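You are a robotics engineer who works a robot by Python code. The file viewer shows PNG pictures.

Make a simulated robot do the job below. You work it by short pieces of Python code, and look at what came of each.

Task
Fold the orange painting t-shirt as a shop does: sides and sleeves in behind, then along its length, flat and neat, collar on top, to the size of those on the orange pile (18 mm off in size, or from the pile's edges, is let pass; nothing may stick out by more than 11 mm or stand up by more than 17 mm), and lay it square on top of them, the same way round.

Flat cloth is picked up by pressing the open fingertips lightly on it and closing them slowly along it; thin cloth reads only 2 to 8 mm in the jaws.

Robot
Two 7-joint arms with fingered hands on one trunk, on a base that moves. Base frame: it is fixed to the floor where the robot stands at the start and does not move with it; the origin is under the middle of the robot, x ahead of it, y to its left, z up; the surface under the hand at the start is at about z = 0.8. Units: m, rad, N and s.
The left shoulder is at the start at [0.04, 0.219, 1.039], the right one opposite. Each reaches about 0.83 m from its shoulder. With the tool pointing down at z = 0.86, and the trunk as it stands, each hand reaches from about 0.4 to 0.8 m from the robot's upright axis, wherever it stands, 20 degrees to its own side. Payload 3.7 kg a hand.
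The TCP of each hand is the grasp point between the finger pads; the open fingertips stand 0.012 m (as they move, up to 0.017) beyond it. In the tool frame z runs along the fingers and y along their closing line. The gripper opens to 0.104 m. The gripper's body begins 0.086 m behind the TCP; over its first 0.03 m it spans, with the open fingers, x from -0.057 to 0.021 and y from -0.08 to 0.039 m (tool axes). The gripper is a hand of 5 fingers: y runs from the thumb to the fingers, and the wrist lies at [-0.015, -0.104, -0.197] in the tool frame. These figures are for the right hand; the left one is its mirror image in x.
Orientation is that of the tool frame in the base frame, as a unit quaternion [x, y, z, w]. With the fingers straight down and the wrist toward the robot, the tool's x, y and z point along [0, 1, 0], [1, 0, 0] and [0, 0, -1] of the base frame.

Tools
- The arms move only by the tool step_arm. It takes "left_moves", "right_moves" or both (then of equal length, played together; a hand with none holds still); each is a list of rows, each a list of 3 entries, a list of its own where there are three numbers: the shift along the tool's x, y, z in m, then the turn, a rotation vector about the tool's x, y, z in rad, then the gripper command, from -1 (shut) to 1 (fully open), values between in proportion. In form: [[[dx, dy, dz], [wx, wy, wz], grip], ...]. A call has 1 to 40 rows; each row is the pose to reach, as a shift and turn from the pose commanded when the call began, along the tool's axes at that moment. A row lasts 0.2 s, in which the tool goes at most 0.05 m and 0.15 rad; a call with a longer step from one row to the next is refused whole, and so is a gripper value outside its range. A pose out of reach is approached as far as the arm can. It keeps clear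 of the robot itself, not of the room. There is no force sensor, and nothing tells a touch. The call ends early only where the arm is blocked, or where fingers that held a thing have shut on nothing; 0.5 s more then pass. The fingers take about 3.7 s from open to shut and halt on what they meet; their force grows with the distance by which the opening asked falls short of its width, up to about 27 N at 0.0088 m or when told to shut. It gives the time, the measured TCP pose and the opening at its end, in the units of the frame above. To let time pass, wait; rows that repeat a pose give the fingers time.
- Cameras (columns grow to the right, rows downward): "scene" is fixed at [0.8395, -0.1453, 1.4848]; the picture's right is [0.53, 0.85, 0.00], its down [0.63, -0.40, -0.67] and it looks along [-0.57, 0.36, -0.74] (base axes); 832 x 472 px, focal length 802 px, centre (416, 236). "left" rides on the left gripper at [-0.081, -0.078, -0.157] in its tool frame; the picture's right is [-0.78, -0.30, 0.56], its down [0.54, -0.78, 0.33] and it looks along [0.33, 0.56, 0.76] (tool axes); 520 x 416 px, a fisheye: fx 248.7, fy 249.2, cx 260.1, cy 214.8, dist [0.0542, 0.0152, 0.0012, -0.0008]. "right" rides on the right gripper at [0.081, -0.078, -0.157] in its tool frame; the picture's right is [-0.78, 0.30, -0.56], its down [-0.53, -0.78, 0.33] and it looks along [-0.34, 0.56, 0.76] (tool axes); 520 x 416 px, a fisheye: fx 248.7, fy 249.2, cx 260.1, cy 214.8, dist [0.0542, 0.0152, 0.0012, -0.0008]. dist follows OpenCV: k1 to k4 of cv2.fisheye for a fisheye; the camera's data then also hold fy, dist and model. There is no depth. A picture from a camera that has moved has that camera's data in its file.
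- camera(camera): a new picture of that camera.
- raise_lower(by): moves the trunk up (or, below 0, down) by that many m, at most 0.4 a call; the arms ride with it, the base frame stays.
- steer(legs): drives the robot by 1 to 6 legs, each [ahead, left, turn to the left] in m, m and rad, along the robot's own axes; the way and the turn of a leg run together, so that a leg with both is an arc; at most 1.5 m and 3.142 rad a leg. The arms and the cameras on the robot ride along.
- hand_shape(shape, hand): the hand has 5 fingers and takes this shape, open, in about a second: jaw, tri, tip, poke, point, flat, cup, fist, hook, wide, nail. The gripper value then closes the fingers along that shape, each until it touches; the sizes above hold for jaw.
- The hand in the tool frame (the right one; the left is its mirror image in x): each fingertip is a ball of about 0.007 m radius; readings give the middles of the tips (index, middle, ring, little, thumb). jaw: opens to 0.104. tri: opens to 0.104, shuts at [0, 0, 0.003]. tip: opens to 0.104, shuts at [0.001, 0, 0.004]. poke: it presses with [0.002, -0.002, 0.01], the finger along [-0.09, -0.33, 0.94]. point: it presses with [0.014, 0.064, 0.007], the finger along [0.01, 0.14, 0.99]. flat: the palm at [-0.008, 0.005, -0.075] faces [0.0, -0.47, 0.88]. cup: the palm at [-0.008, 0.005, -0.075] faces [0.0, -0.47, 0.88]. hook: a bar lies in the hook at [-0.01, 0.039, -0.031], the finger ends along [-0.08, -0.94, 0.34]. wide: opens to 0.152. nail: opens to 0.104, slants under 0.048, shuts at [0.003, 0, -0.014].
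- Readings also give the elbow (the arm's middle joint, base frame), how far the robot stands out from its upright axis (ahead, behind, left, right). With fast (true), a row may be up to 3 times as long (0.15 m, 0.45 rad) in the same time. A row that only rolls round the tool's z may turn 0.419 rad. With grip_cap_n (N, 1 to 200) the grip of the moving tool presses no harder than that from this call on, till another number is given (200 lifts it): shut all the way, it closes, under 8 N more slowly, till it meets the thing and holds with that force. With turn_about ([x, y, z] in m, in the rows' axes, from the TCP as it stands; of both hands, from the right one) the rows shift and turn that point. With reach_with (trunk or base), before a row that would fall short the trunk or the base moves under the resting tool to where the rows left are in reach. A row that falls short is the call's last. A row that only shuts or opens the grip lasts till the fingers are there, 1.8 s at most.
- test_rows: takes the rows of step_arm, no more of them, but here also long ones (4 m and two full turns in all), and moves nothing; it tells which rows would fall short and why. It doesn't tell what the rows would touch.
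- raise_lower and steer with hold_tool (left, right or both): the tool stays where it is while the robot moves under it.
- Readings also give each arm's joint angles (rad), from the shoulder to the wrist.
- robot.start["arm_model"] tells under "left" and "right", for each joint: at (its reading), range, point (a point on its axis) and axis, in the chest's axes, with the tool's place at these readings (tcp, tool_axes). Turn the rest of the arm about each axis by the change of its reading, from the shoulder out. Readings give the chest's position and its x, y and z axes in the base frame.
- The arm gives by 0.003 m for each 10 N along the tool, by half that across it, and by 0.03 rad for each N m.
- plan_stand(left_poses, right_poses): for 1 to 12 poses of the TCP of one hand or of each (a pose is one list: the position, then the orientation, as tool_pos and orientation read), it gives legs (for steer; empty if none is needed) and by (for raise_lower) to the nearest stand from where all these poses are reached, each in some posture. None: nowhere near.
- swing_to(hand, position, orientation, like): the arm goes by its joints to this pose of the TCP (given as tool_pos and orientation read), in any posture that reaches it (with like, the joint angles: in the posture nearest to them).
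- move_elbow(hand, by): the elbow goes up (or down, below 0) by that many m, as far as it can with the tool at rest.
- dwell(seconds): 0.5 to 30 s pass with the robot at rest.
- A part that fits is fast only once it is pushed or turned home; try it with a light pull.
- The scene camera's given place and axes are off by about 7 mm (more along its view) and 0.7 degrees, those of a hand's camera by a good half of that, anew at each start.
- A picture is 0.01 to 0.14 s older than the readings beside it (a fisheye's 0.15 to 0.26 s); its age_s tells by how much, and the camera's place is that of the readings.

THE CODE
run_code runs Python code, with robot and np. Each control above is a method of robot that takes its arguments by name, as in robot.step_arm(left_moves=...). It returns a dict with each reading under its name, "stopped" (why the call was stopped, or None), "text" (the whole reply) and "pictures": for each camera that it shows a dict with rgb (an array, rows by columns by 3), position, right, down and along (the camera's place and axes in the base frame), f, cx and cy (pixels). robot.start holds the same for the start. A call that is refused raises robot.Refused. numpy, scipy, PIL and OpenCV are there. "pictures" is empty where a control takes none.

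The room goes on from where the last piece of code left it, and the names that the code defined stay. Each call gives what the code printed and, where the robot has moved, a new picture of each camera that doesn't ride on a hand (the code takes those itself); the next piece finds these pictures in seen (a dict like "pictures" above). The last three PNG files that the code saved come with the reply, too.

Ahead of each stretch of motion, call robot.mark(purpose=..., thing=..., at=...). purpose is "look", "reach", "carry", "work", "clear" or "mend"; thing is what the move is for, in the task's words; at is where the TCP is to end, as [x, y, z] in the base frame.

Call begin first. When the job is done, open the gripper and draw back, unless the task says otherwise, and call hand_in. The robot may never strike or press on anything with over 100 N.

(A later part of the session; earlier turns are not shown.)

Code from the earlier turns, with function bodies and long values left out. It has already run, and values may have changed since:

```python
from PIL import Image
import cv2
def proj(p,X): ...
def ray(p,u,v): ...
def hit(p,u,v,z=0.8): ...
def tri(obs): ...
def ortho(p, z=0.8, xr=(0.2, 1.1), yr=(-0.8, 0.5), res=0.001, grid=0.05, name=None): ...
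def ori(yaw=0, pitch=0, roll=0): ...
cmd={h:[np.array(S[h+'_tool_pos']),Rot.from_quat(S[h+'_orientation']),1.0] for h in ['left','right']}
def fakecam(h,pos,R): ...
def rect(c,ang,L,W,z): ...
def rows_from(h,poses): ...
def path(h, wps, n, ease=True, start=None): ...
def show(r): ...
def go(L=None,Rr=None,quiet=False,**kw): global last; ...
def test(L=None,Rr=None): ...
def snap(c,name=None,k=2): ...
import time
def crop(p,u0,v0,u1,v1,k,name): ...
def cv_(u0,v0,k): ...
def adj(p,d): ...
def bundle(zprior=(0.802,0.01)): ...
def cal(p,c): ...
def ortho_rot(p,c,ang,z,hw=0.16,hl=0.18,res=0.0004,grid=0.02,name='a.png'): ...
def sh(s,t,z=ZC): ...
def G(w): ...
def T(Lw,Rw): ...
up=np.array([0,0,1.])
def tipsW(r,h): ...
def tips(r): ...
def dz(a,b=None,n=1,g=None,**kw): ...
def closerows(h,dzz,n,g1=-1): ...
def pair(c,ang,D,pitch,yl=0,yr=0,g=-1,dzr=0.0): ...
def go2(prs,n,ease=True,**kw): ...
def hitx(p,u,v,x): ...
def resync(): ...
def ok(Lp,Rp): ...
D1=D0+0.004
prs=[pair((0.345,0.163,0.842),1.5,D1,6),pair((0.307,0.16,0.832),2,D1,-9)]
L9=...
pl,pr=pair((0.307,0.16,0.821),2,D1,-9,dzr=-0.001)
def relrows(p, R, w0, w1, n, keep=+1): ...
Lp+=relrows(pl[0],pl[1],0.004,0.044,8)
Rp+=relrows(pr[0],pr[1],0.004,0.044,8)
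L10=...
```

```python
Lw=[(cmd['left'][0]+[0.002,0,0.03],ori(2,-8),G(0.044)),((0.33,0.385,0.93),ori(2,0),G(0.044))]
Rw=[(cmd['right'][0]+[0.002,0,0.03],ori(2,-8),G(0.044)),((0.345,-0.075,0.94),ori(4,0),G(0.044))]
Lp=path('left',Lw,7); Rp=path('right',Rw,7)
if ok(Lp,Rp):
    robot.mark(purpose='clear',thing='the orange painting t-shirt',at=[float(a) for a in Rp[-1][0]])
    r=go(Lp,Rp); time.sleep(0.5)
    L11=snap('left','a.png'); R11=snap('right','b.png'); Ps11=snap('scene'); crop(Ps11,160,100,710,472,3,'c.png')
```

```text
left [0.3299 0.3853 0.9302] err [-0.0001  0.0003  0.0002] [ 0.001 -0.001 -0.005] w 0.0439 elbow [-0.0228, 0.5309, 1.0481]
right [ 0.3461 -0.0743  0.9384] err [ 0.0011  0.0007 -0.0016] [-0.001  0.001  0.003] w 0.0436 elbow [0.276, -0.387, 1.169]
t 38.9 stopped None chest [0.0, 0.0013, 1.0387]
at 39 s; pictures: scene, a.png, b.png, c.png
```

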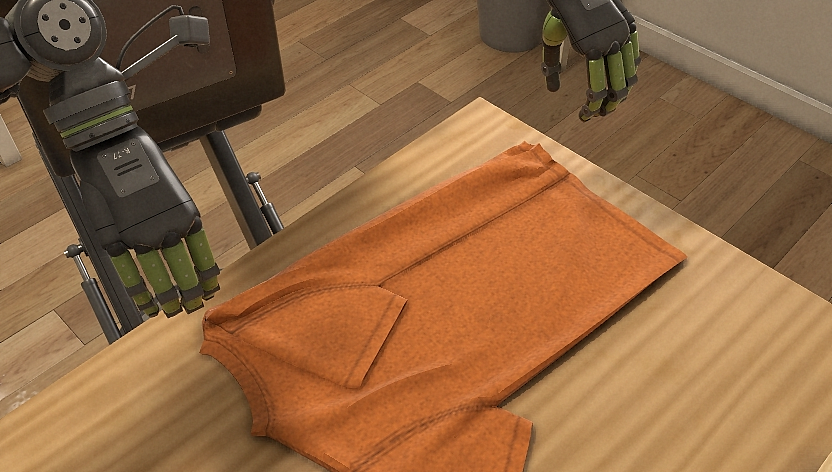

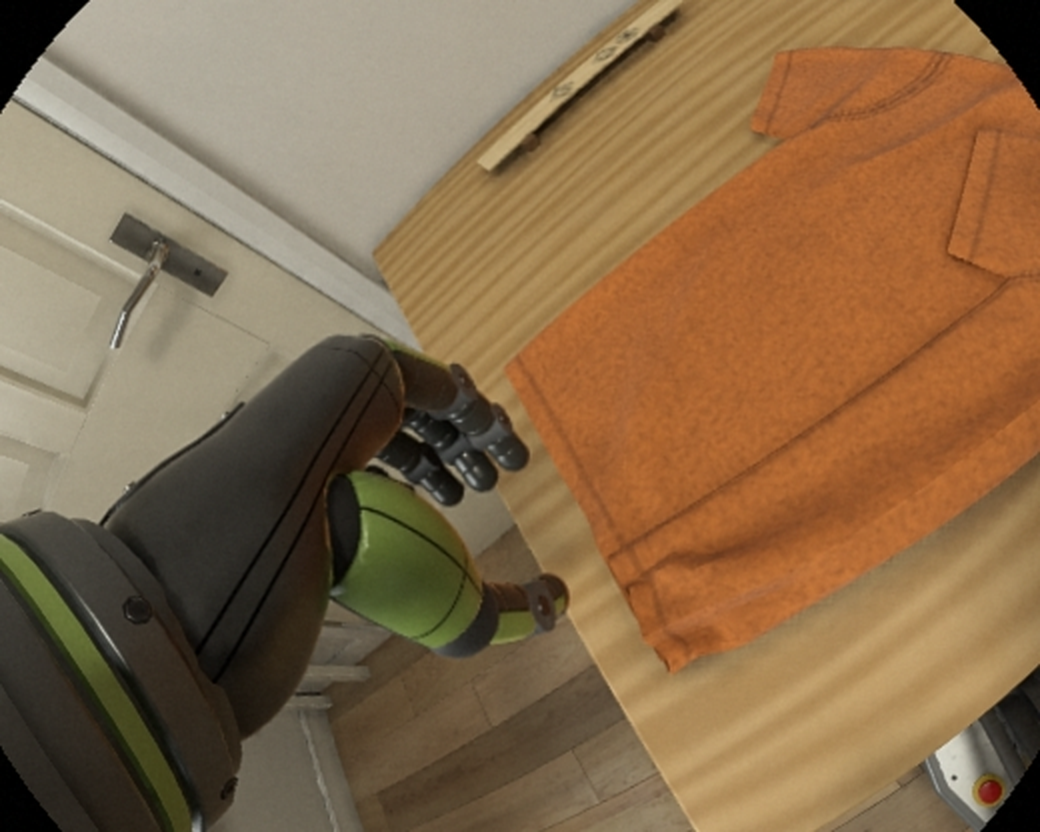

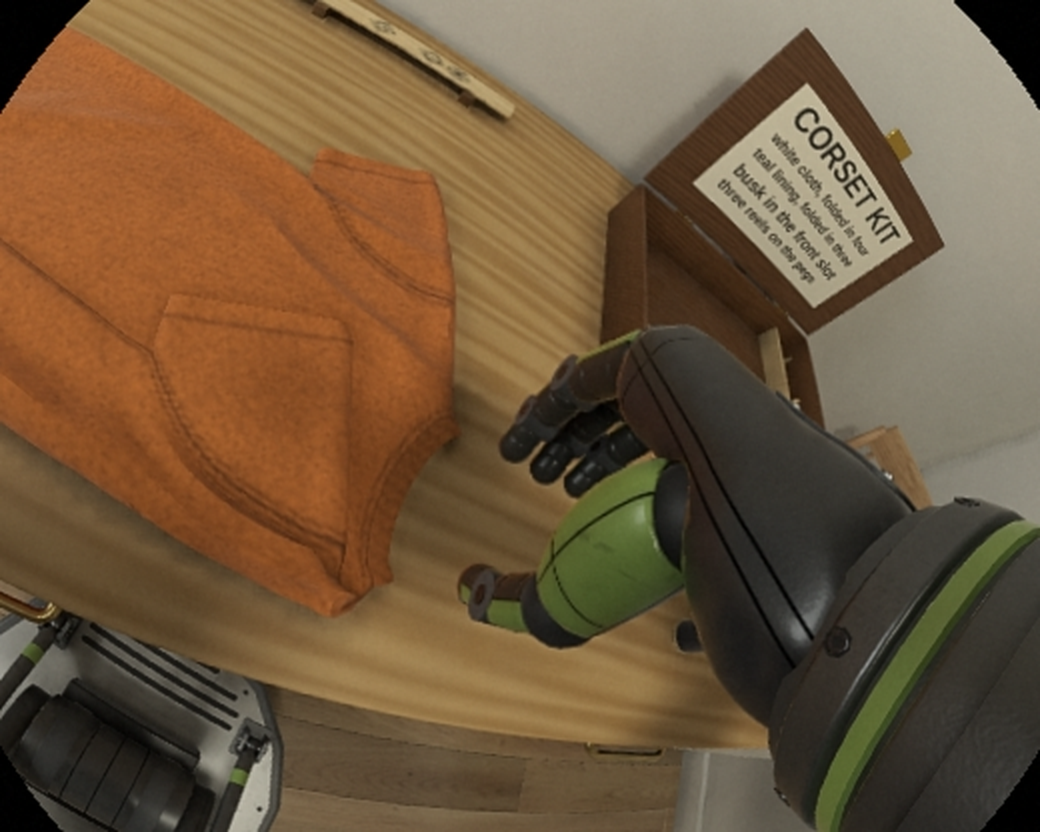

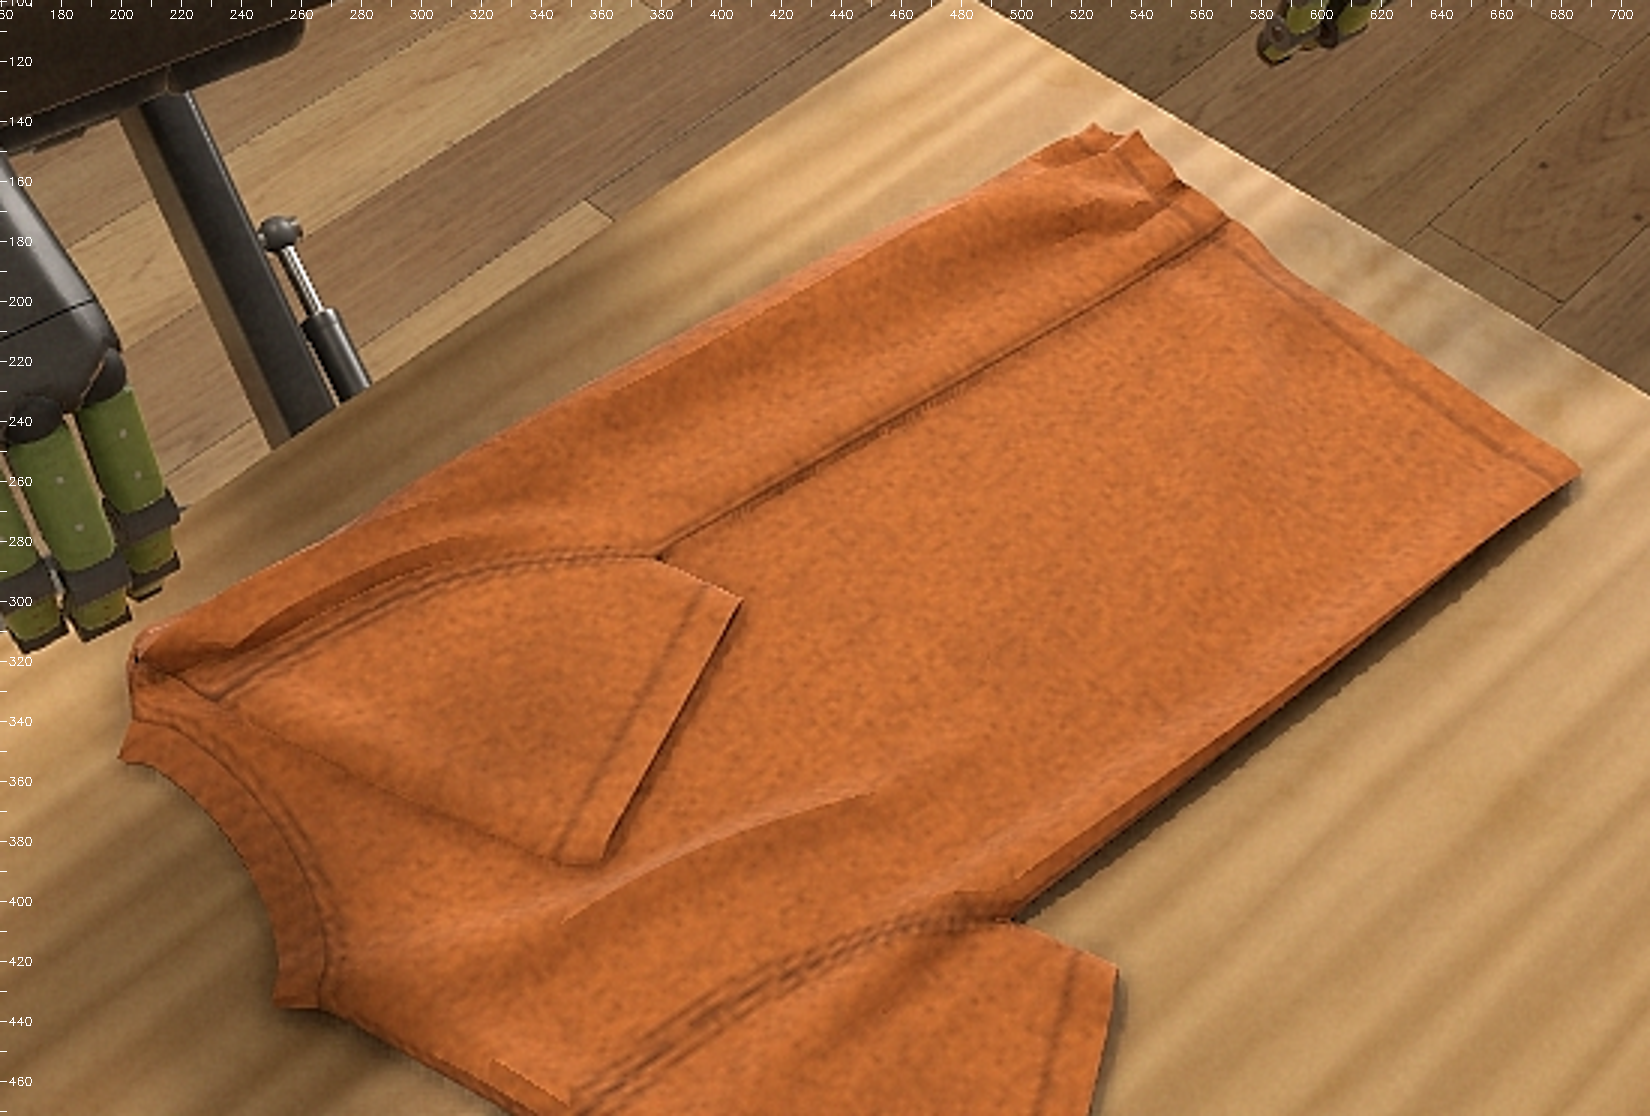

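```python
kw=dict(xr=(0.22,0.72),yr=(-0.15,0.5),res=0.0005)
ortho(cal(Ps11,'scene'),z=0.809,name='a.png',**kw);
ortho(cal(R11,'right'),z=0.809,name='b.png',**kw);
ortho(cal(L11,'left'),z=0.809,name='c.png',**kw);
```

```text
at 39 s; pictures: a.png, b.png, c.png
```

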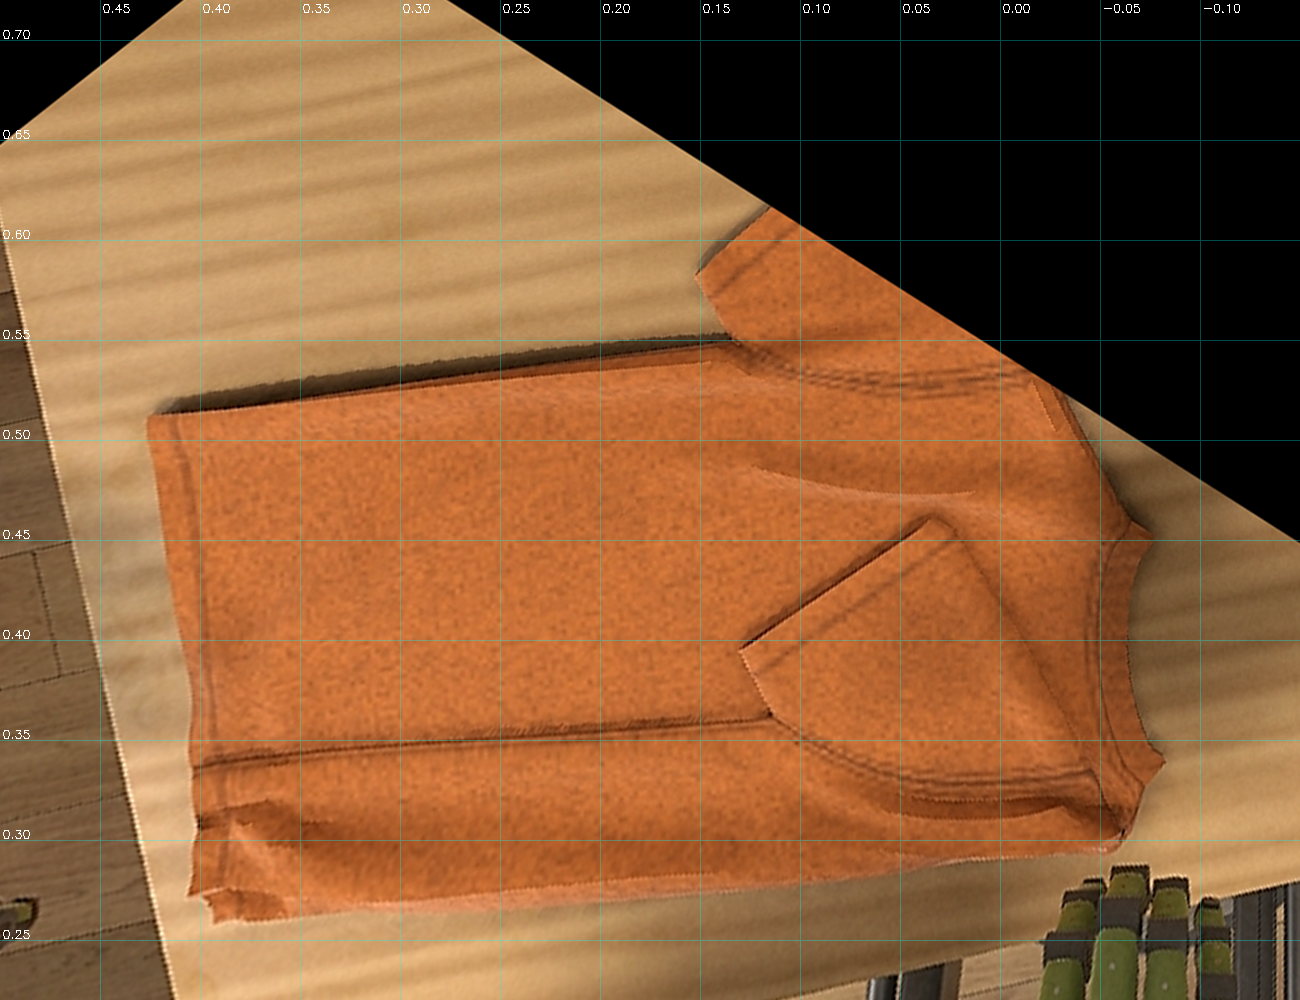

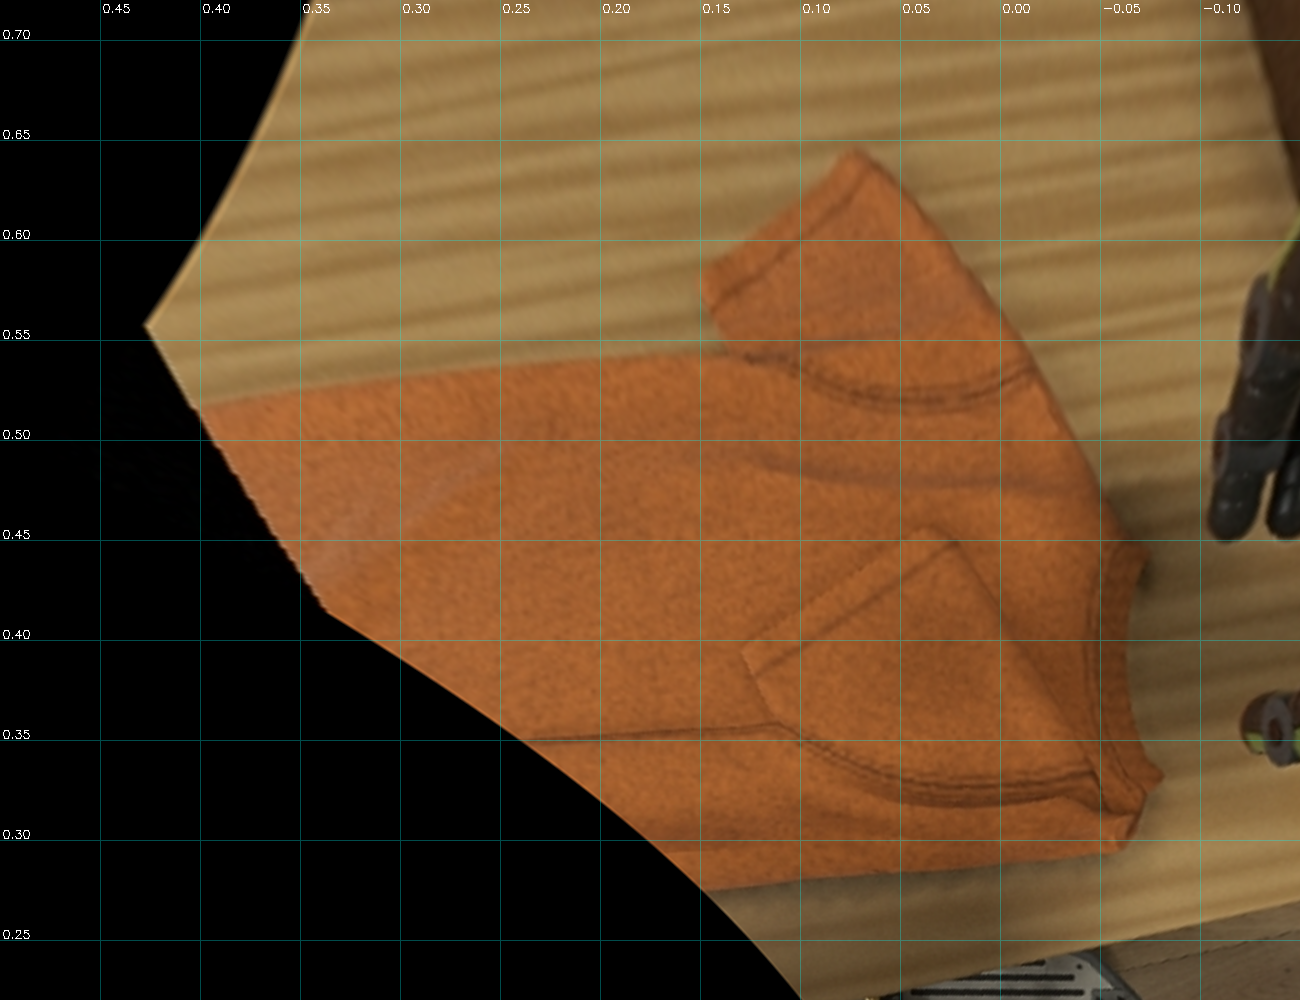

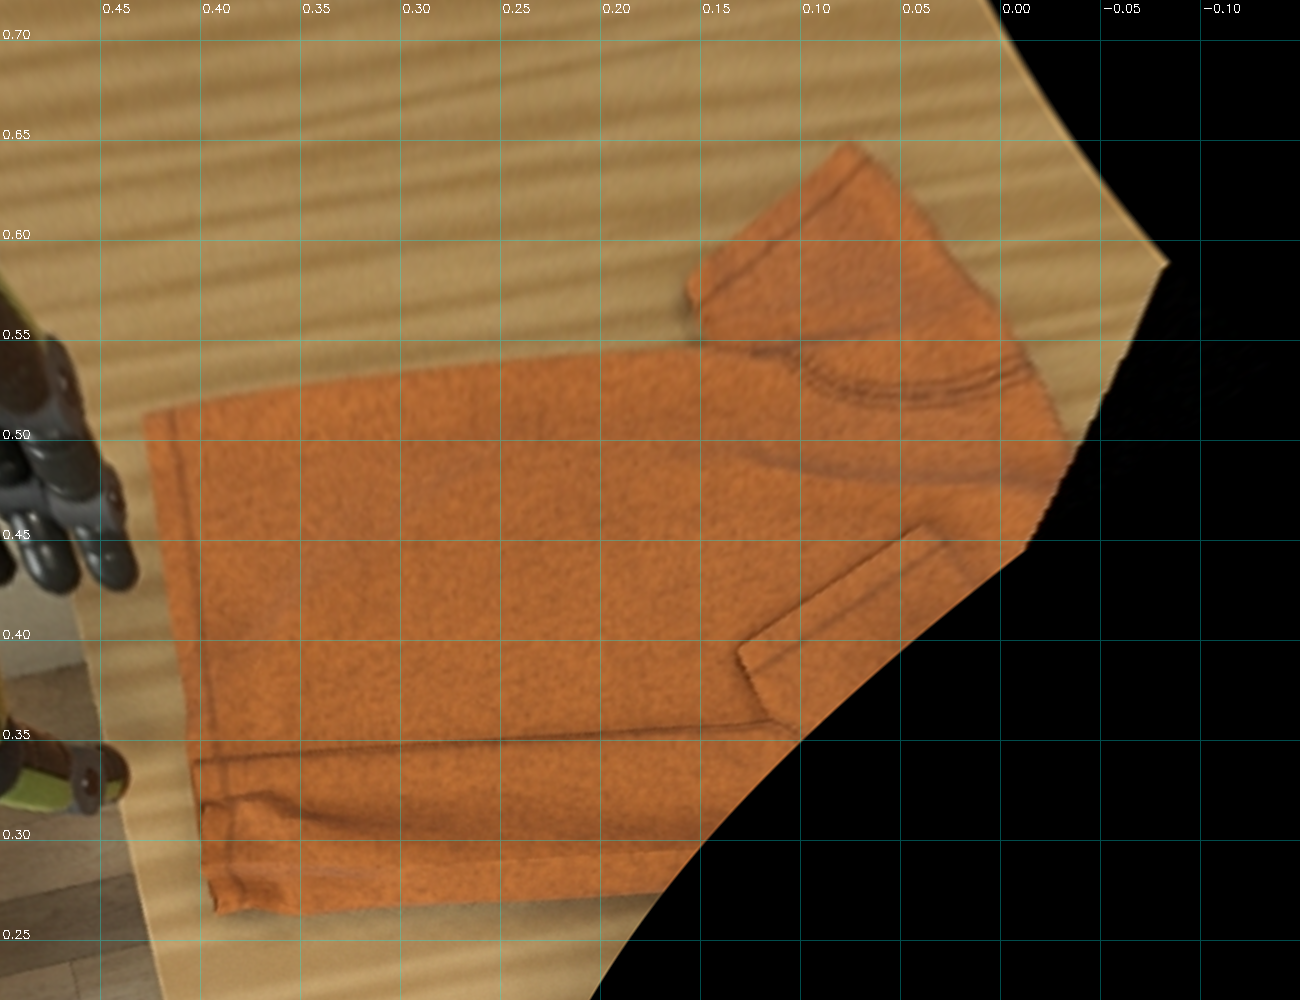

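```python
crop(Ps11,480,125,700,310,6,'a.png')
crop(L11,240,160,420,345,6,'b.png')
crop(L9,165,105,300,305,5,'c.png')
```

```text
at 39 s; pictures: a.png, b.png, c.png
```

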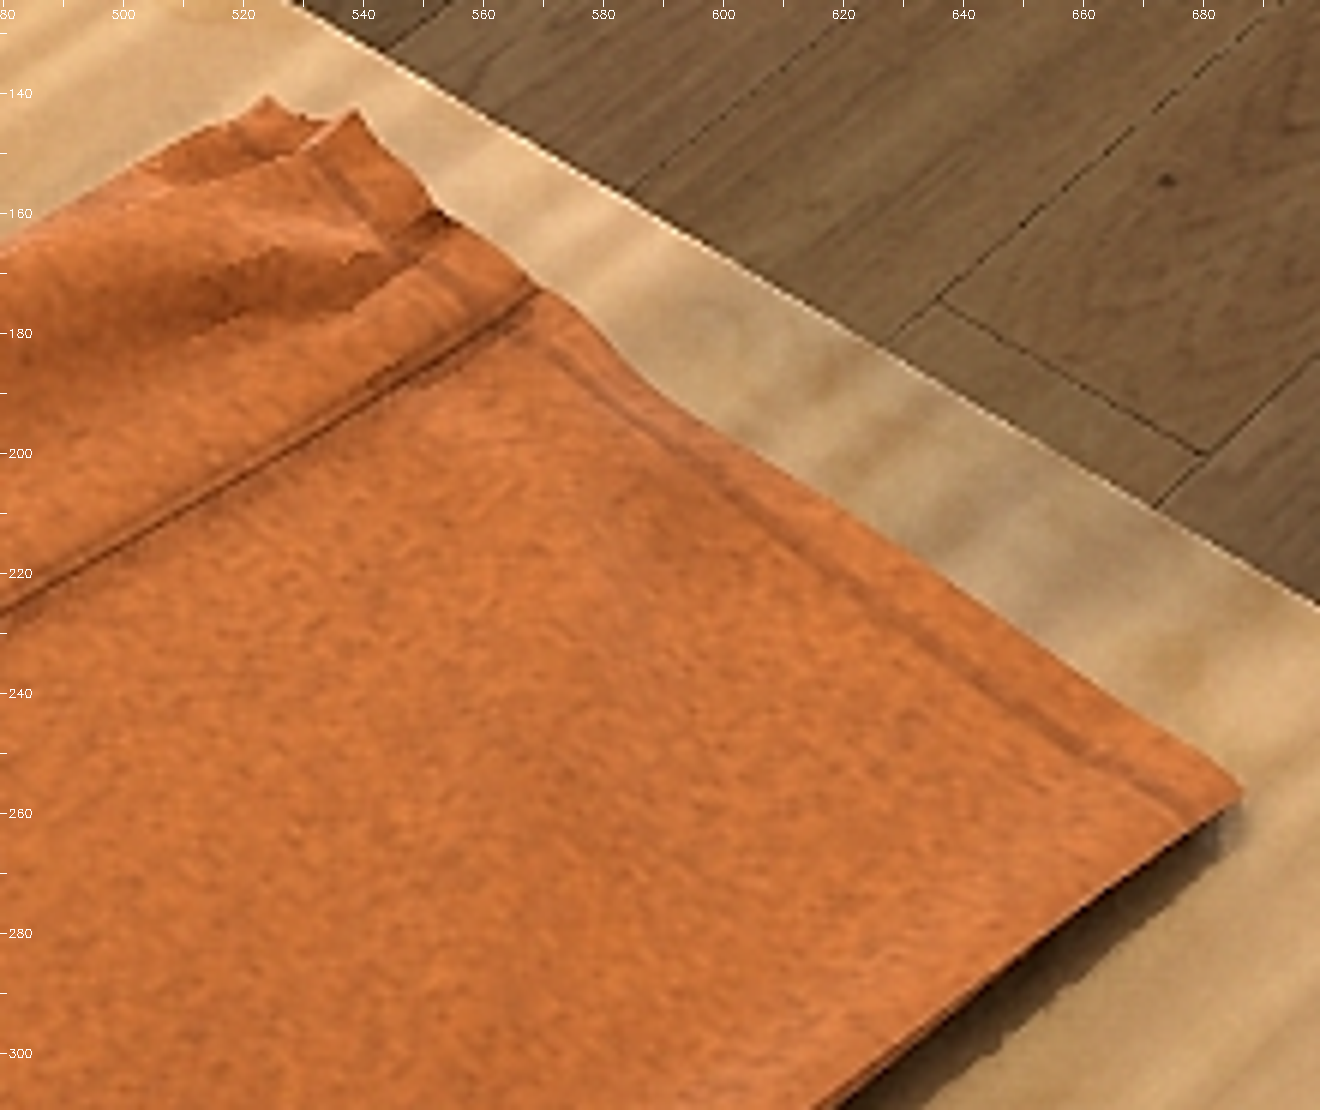

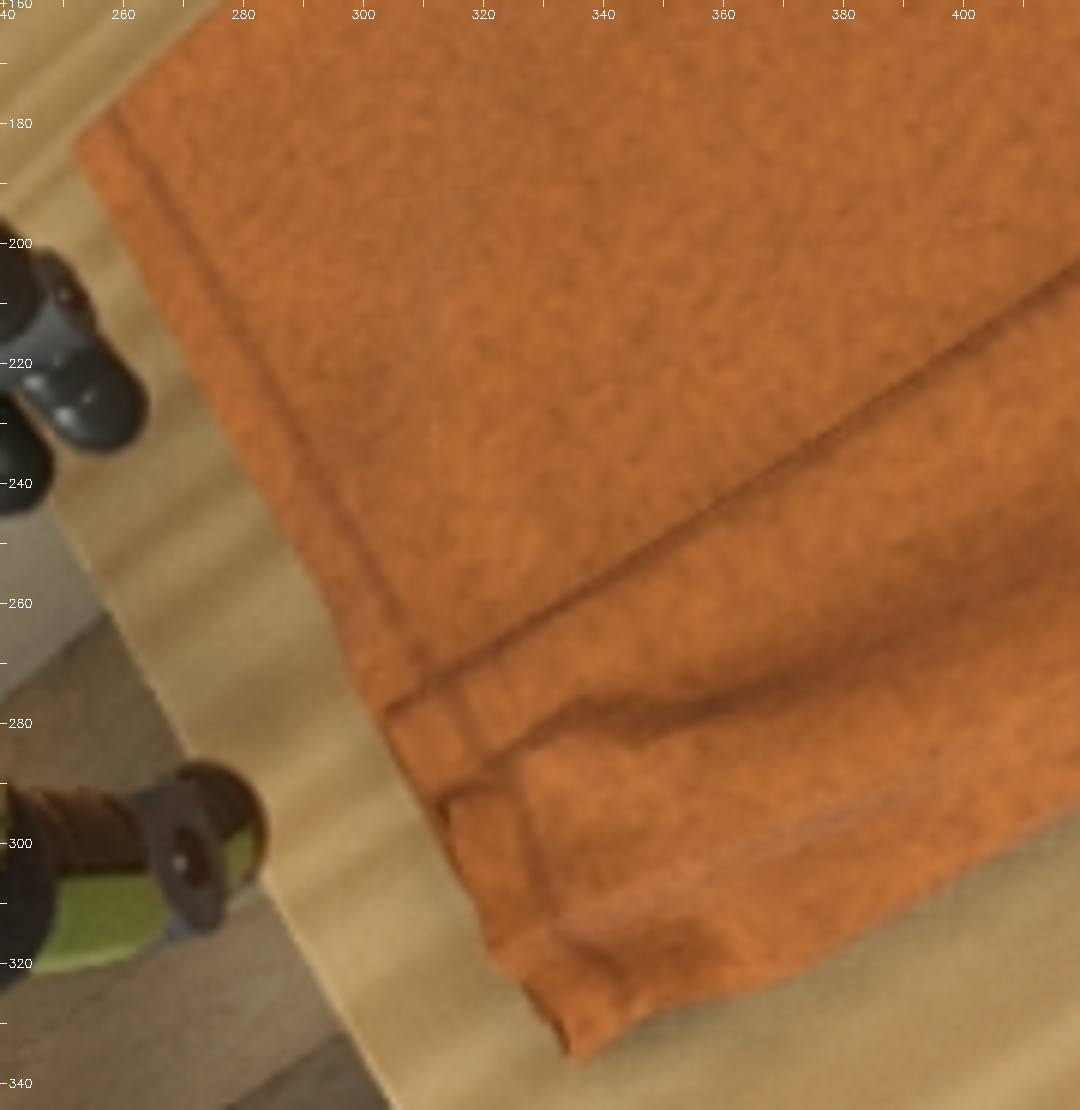

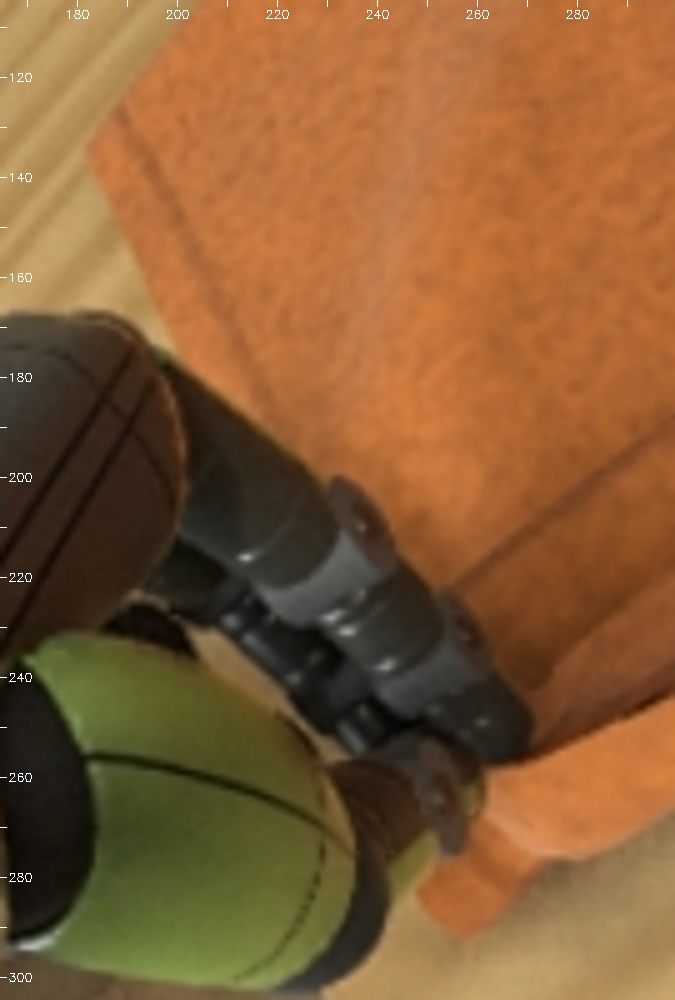

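```python
S11=cal(Ps11,'scene'); L11c=cal(L11,'left'); R11c=cal(R11,'right'); L9c=cal(L9,'left'); L10c=cal(L10,'left')
def T3(name,*obs):
    Xp,e=tri(obs); print(name,Xp.round(4),np.round(e,4)); return Xp
T3('far hem',(S11,686.5,256.5),(L11c,251.5,183.5))
T3('flap hem',(S11,569,172.5),(L11c,303.5,279))
T3('crimp',(S11,539,143),(L11c,321,319))
T3('crimp2',(S11,524,140.5),(L11c,334.5,336))
T3('slv1 lo',(S11,406.8,299),(L11c,474,126.5),(R11c,85.5,147))
T3('slv2 lo',(S11,532.3,421.5),(L11c,375.5,64),(R11c,160,74))
T3('slv2 tip',(L11c,388,26),(R11c,216,86))
T3('pit1',(S11,379,285),(L11c,503,139),(R11c,75.5,175))
T3('colN',(S11,199,351.5),(R11c,196,290))
T3('colF',(S11,250.5,433),(R11c,229,216))
T3('shoulder',(S11,205,310),(R11c,165,307))
crop(R11,130,60,250,320,4,'a.png')
crop(Ps11,185,280,400,472,6,'b.png')
```

```text
far hem [0.5118 0.4273 0.809 ] [0.0012 0.0012]
flap hem [0.3376 0.4019 0.8117] [0.0007 0.0007]
crimp [0.2851 0.3947 0.8239] [0.0004 0.0004]
crimp2 [0.2631 0.3899 0.8143] [0.0009 0.0009]
slv1 lo [0.3948 0.1305 0.8081] [0.0007 0.0007 0.001 ]
slv2 lo [0.5817 0.1541 0.8064] [0.0007 0.0009 0.001 ]
slv2 tip [0.6534 0.0735 0.8058] [0.0005 0.0005]
pit1 [0.361  0.1145 0.8066] [0.0017 0.0005 0.0018]
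colN [ 0.3338 -0.0825  0.8033] [0.001 0.001]
colF [ 0.4469 -0.0753  0.8035] [0.0005 0.0005]
shoulder [ 0.2958 -0.0578  0.8133] [0.0007 0.0007]
at 39 s; pictures: a.png, b.png
```

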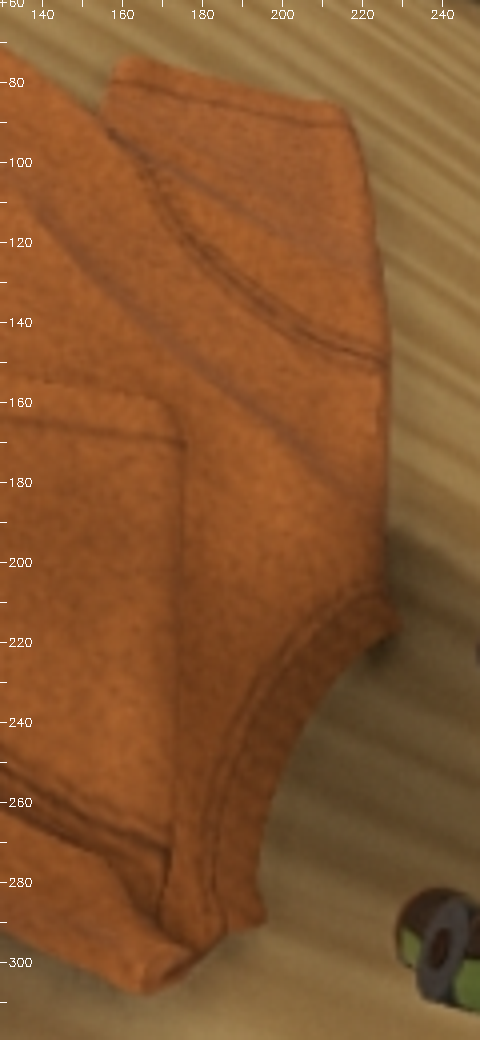

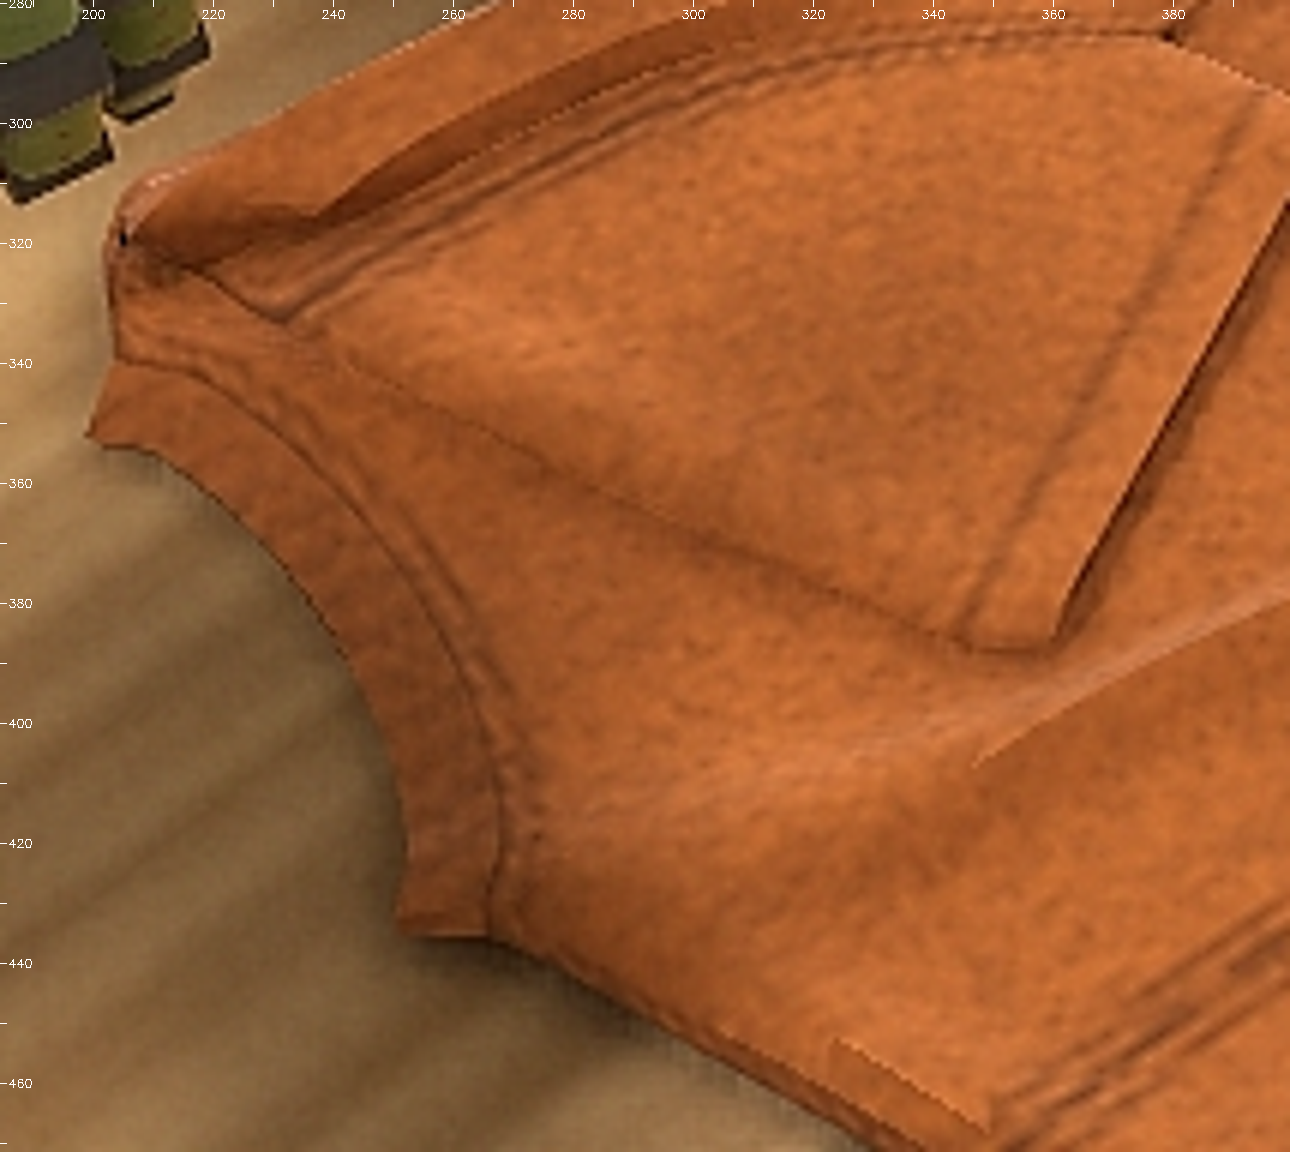

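```python
W1=0.028
gL=np.array([0.5035,0.404,0.836]); gR=np.array([0.624,0.072,0.836])
Lp=path('left',[((0.47,0.402,0.90),ori(6),G(W1)),(gL,ori(7),G(W1))],11)
Rp=path('right',[((0.58,0.05,0.91),ori(7),G(W1)),(gR,ori(8),G(W1))],11)
if ok(Lp,Rp):
    robot.mark(purpose='reach',thing='the far side and sleeve of the t-shirt',at=[float(gR[0]),float(gR[1]),0.814])
    r=go(Lp,Rp); time.sleep(0.4); tips(r)
    L12=snap('left'); R12=snap('right')
    def overlay(p,h,r,z,box,k,name):
        q=dict(p); im=p['rgb'].copy(); pc=cal(p,h); Tw=tipsW(r,h).copy(); Tw[:,2]=z
        u0,v0,u1,v1=box
        a=np.array(Image.fromarray(im[v0:v1,u0:u1]).resize(((u1-u0)*k,(v1-v0)*k),Image.BICUBIC))
        for uv in proj(pc,Tw): cv2.circle(a,(int((uv[0]-u0+.5)*k),int((uv[1]-v0+.5)*k)),5,(0,255,255),1)
        Image.fromarray(a).save(name)
    overlay(L12,'left',r,0.807,(190,160,370,340),5,'a.png'); overlay(R12,'right',r,0.806,(150,160,330,340),5,'b.png')
```

```text
left [0.5029 0.4037 0.8361] err [-0.0006 -0.0003  0.0001] [ 0.004  0.002 -0.005] w 0.0304 elbow [0.129, 0.5239, 1.025]
right [0.6262 0.0719 0.8352] err [ 0.0022 -0.0001 -0.0008] [ 0.002 -0.004 -0.   ] w 0.03 elbow [0.356, -0.1981, 1.0678]
t 42.3 stopped None chest [0.0018, 0.0024, 1.0387]
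left tips z [ 0.0044  0.0042  0.0012 -0.0115  0.0021] y [ 0.0207  0.0213  0.0221  0.0238 -0.0217] world z [0.8316 0.8318 0.8349 0.8476 0.8341]
right tips z [ 0.0038  0.0041  0.0008 -0.012   0.0028] y [ 0.0209  0.0219  0.022   0.0236 -0.0225] world z [0.8313 0.8311 0.8345 0.8473 0.8324]
at 42 s; pictures: scene, a.png, b.png
```

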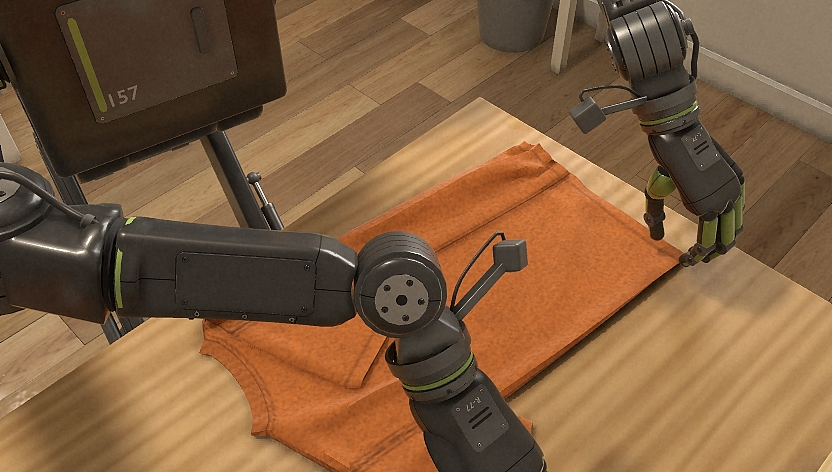

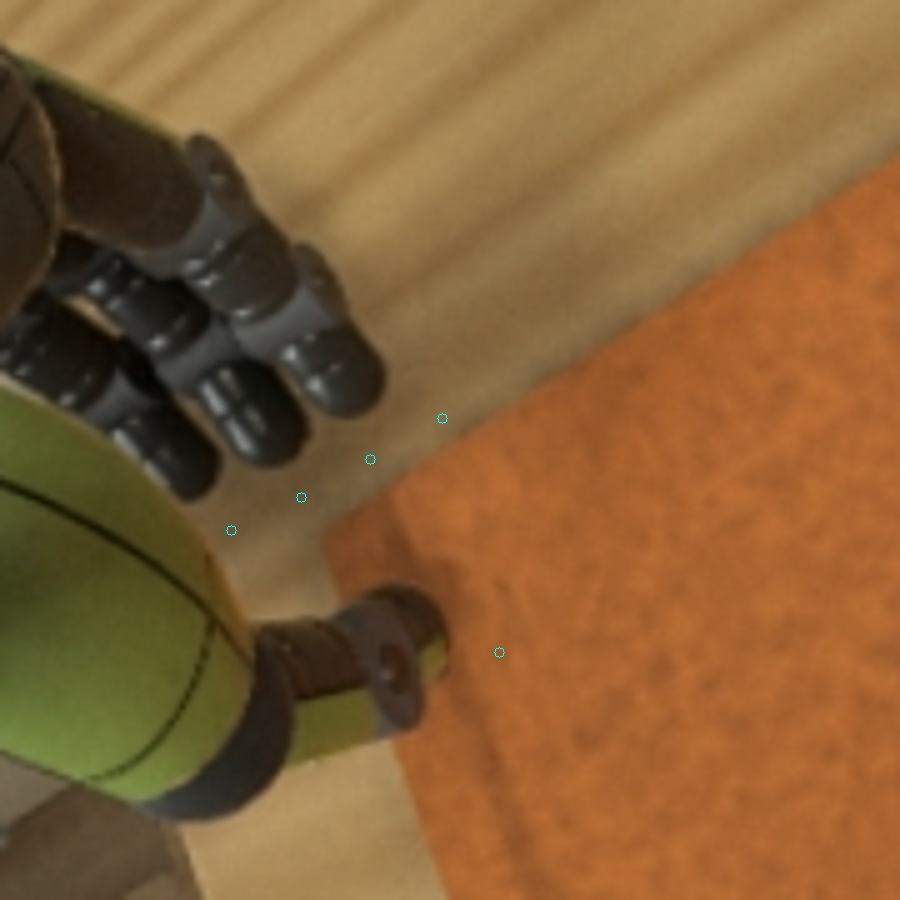

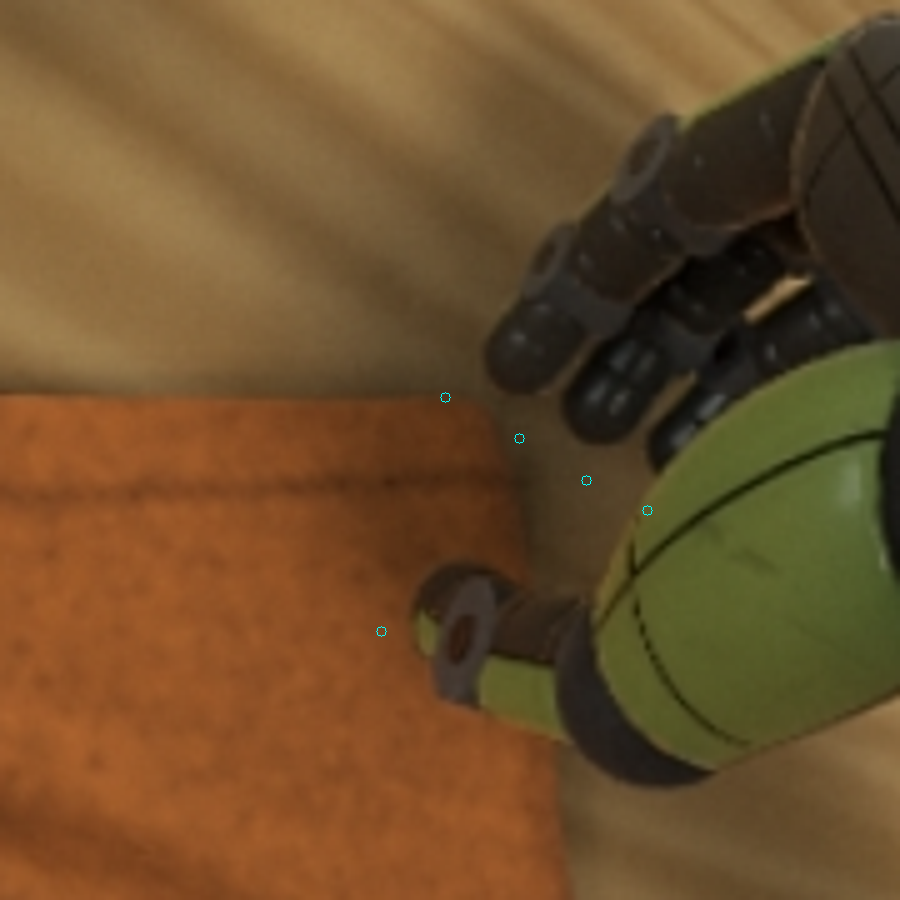

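```python
gL=np.array([0.5035,0.405,0.814]); gR=np.array([0.615,0.072,0.8125])
r=go(path('left',[(gL,ori(7),G(W1))],4),path('right',[(gR+[0.001,0,0.012],ori(8),G(W1)),(gR,ori(8),G(W1))],4)); tips(r)
time.sleep(0.3)
L13=snap('left'); R13=snap('right')
crop(L13,190,160,370,340,5,'a.png'); crop(R13,150,160,330,340,5,'b.png')
```

```text
left [0.5028 0.4049 0.815 ] err [-0.0007 -0.0001  0.001 ] [ 0.004 -0.001 -0.005] w 0.0307 elbow [0.1279, 0.5239, 1.0212]
right [0.6172 0.0715 0.8132] err [ 0.0022 -0.0005  0.0007] [ 0.    -0.003 -0.002] w 0.03 elbow [0.3571, -0.2022, 1.0589]
t 43.6 stopped None chest [0.0015, 0.0019, 1.0389]
left tips z [ 0.0044  0.0042  0.0012 -0.0115  0.0011] y [ 0.0207  0.0213  0.0221  0.0238 -0.0215] world z [0.8105 0.8107 0.8137 0.8263 0.814 ]
right tips z [ 0.0038  0.0041  0.0008 -0.012   0.0028] y [ 0.0209  0.0219  0.022   0.0236 -0.0225] world z [0.8094 0.8091 0.8125 0.8253 0.8104]
at 44 s; pictures: scene, a.png, b.png
```

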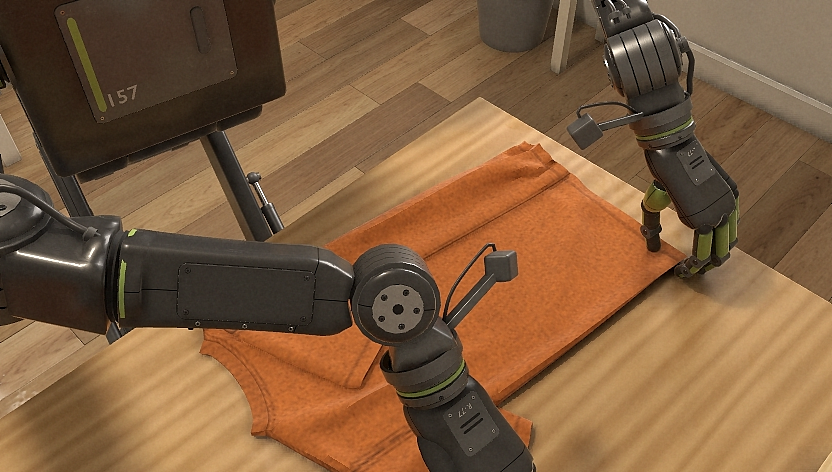

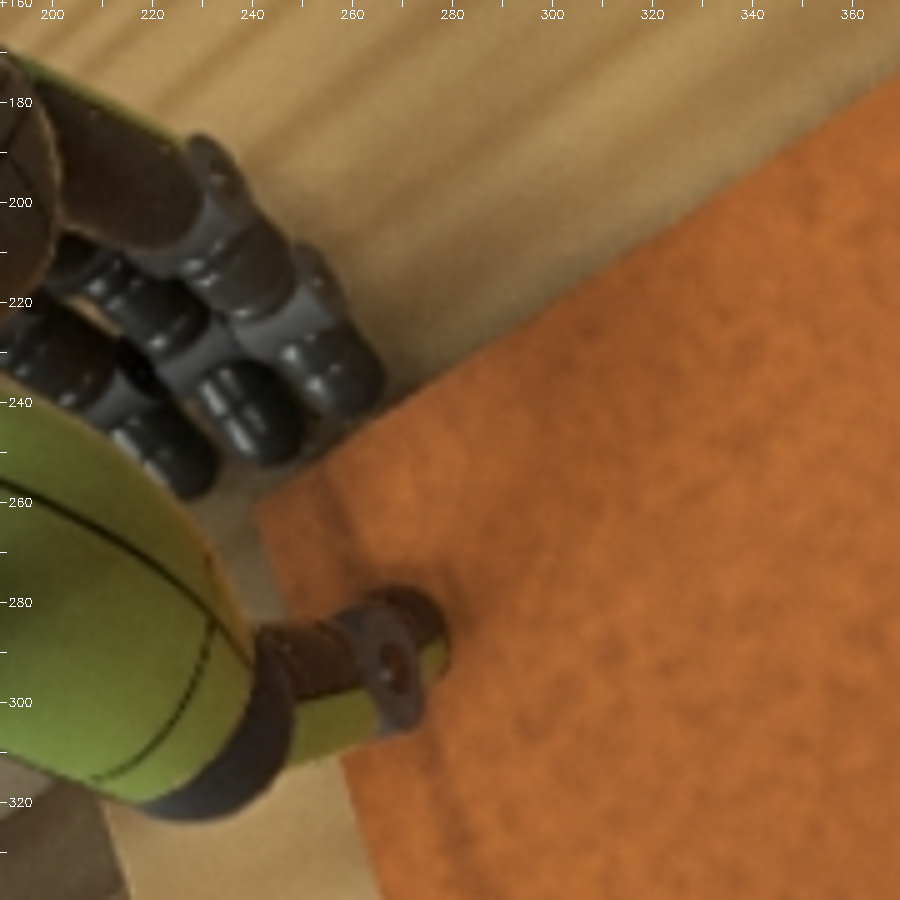

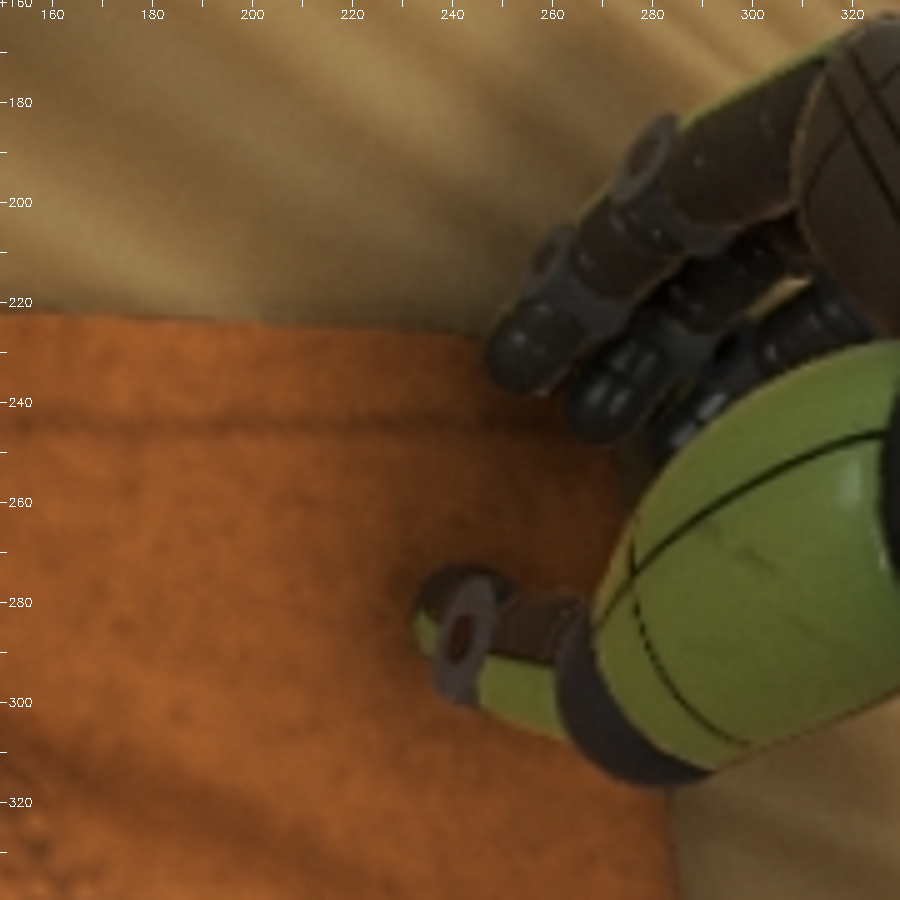

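```python
def closerows2(h,dzz,n,shift=0.0,g1=-1):
    p,R,g=cmd[h]; yv=R.apply([0,1,0]); yv[2]=0
    return [(p+up*dzz*min(1,(i+1)/2)+yv*shift*min(1,(i+1)/(n-1)),R,g+(g1-g)*min(1,(i+1)/(n-1))) for i in range(n)]
robot.mark(purpose='work',thing='the far side and sleeve of the t-shirt',at=[float(a) for a in cmd['right'][0]])
r=go(closerows2('left',-0.0012,9,-0.011),closerows2('right',-0.0008,9),grip_cap_n=14); tips(r)
time.sleep(0.3)
L14=snap('left'); R14=snap('right')
crop(L14,190,160,370,340,5,'a.png'); crop(R14,150,160,330,340,5,'b.png'); crop(snap('scene'),590,170,760,320,6,'c.png')
```

```text
left [0.4926 0.4038 0.8143] err [0.     0.0001 0.0015] [ 0.001  0.001 -0.005] w 0.0086 elbow [0.1199, 0.526, 1.0221]
right [0.6169 0.0717 0.8119] err [ 0.0019 -0.0003  0.0002] [ 0.    -0.003 -0.   ] w 0.0073 elbow [0.3571, -0.2022, 1.0589]
t 45.9 stopped None chest [0.0015, 0.002, 1.0389]
left tips z [ 0.0032  0.0038  0.0013 -0.0122  0.0008] y [ 0.0117  0.01    0.0078  0.0091 -0.0019] world z [0.8111 0.8105 0.813  0.8266 0.8135]
right tips z [ 0.0036  0.0013  0.0002 -0.012  -0.0011] y [0.0089 0.0068 0.0064 0.0076 0.0013] world z [0.8083 0.8106 0.8118 0.824  0.813 ]
at 46 s; pictures: scene, a.png, b.png, c.png
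```

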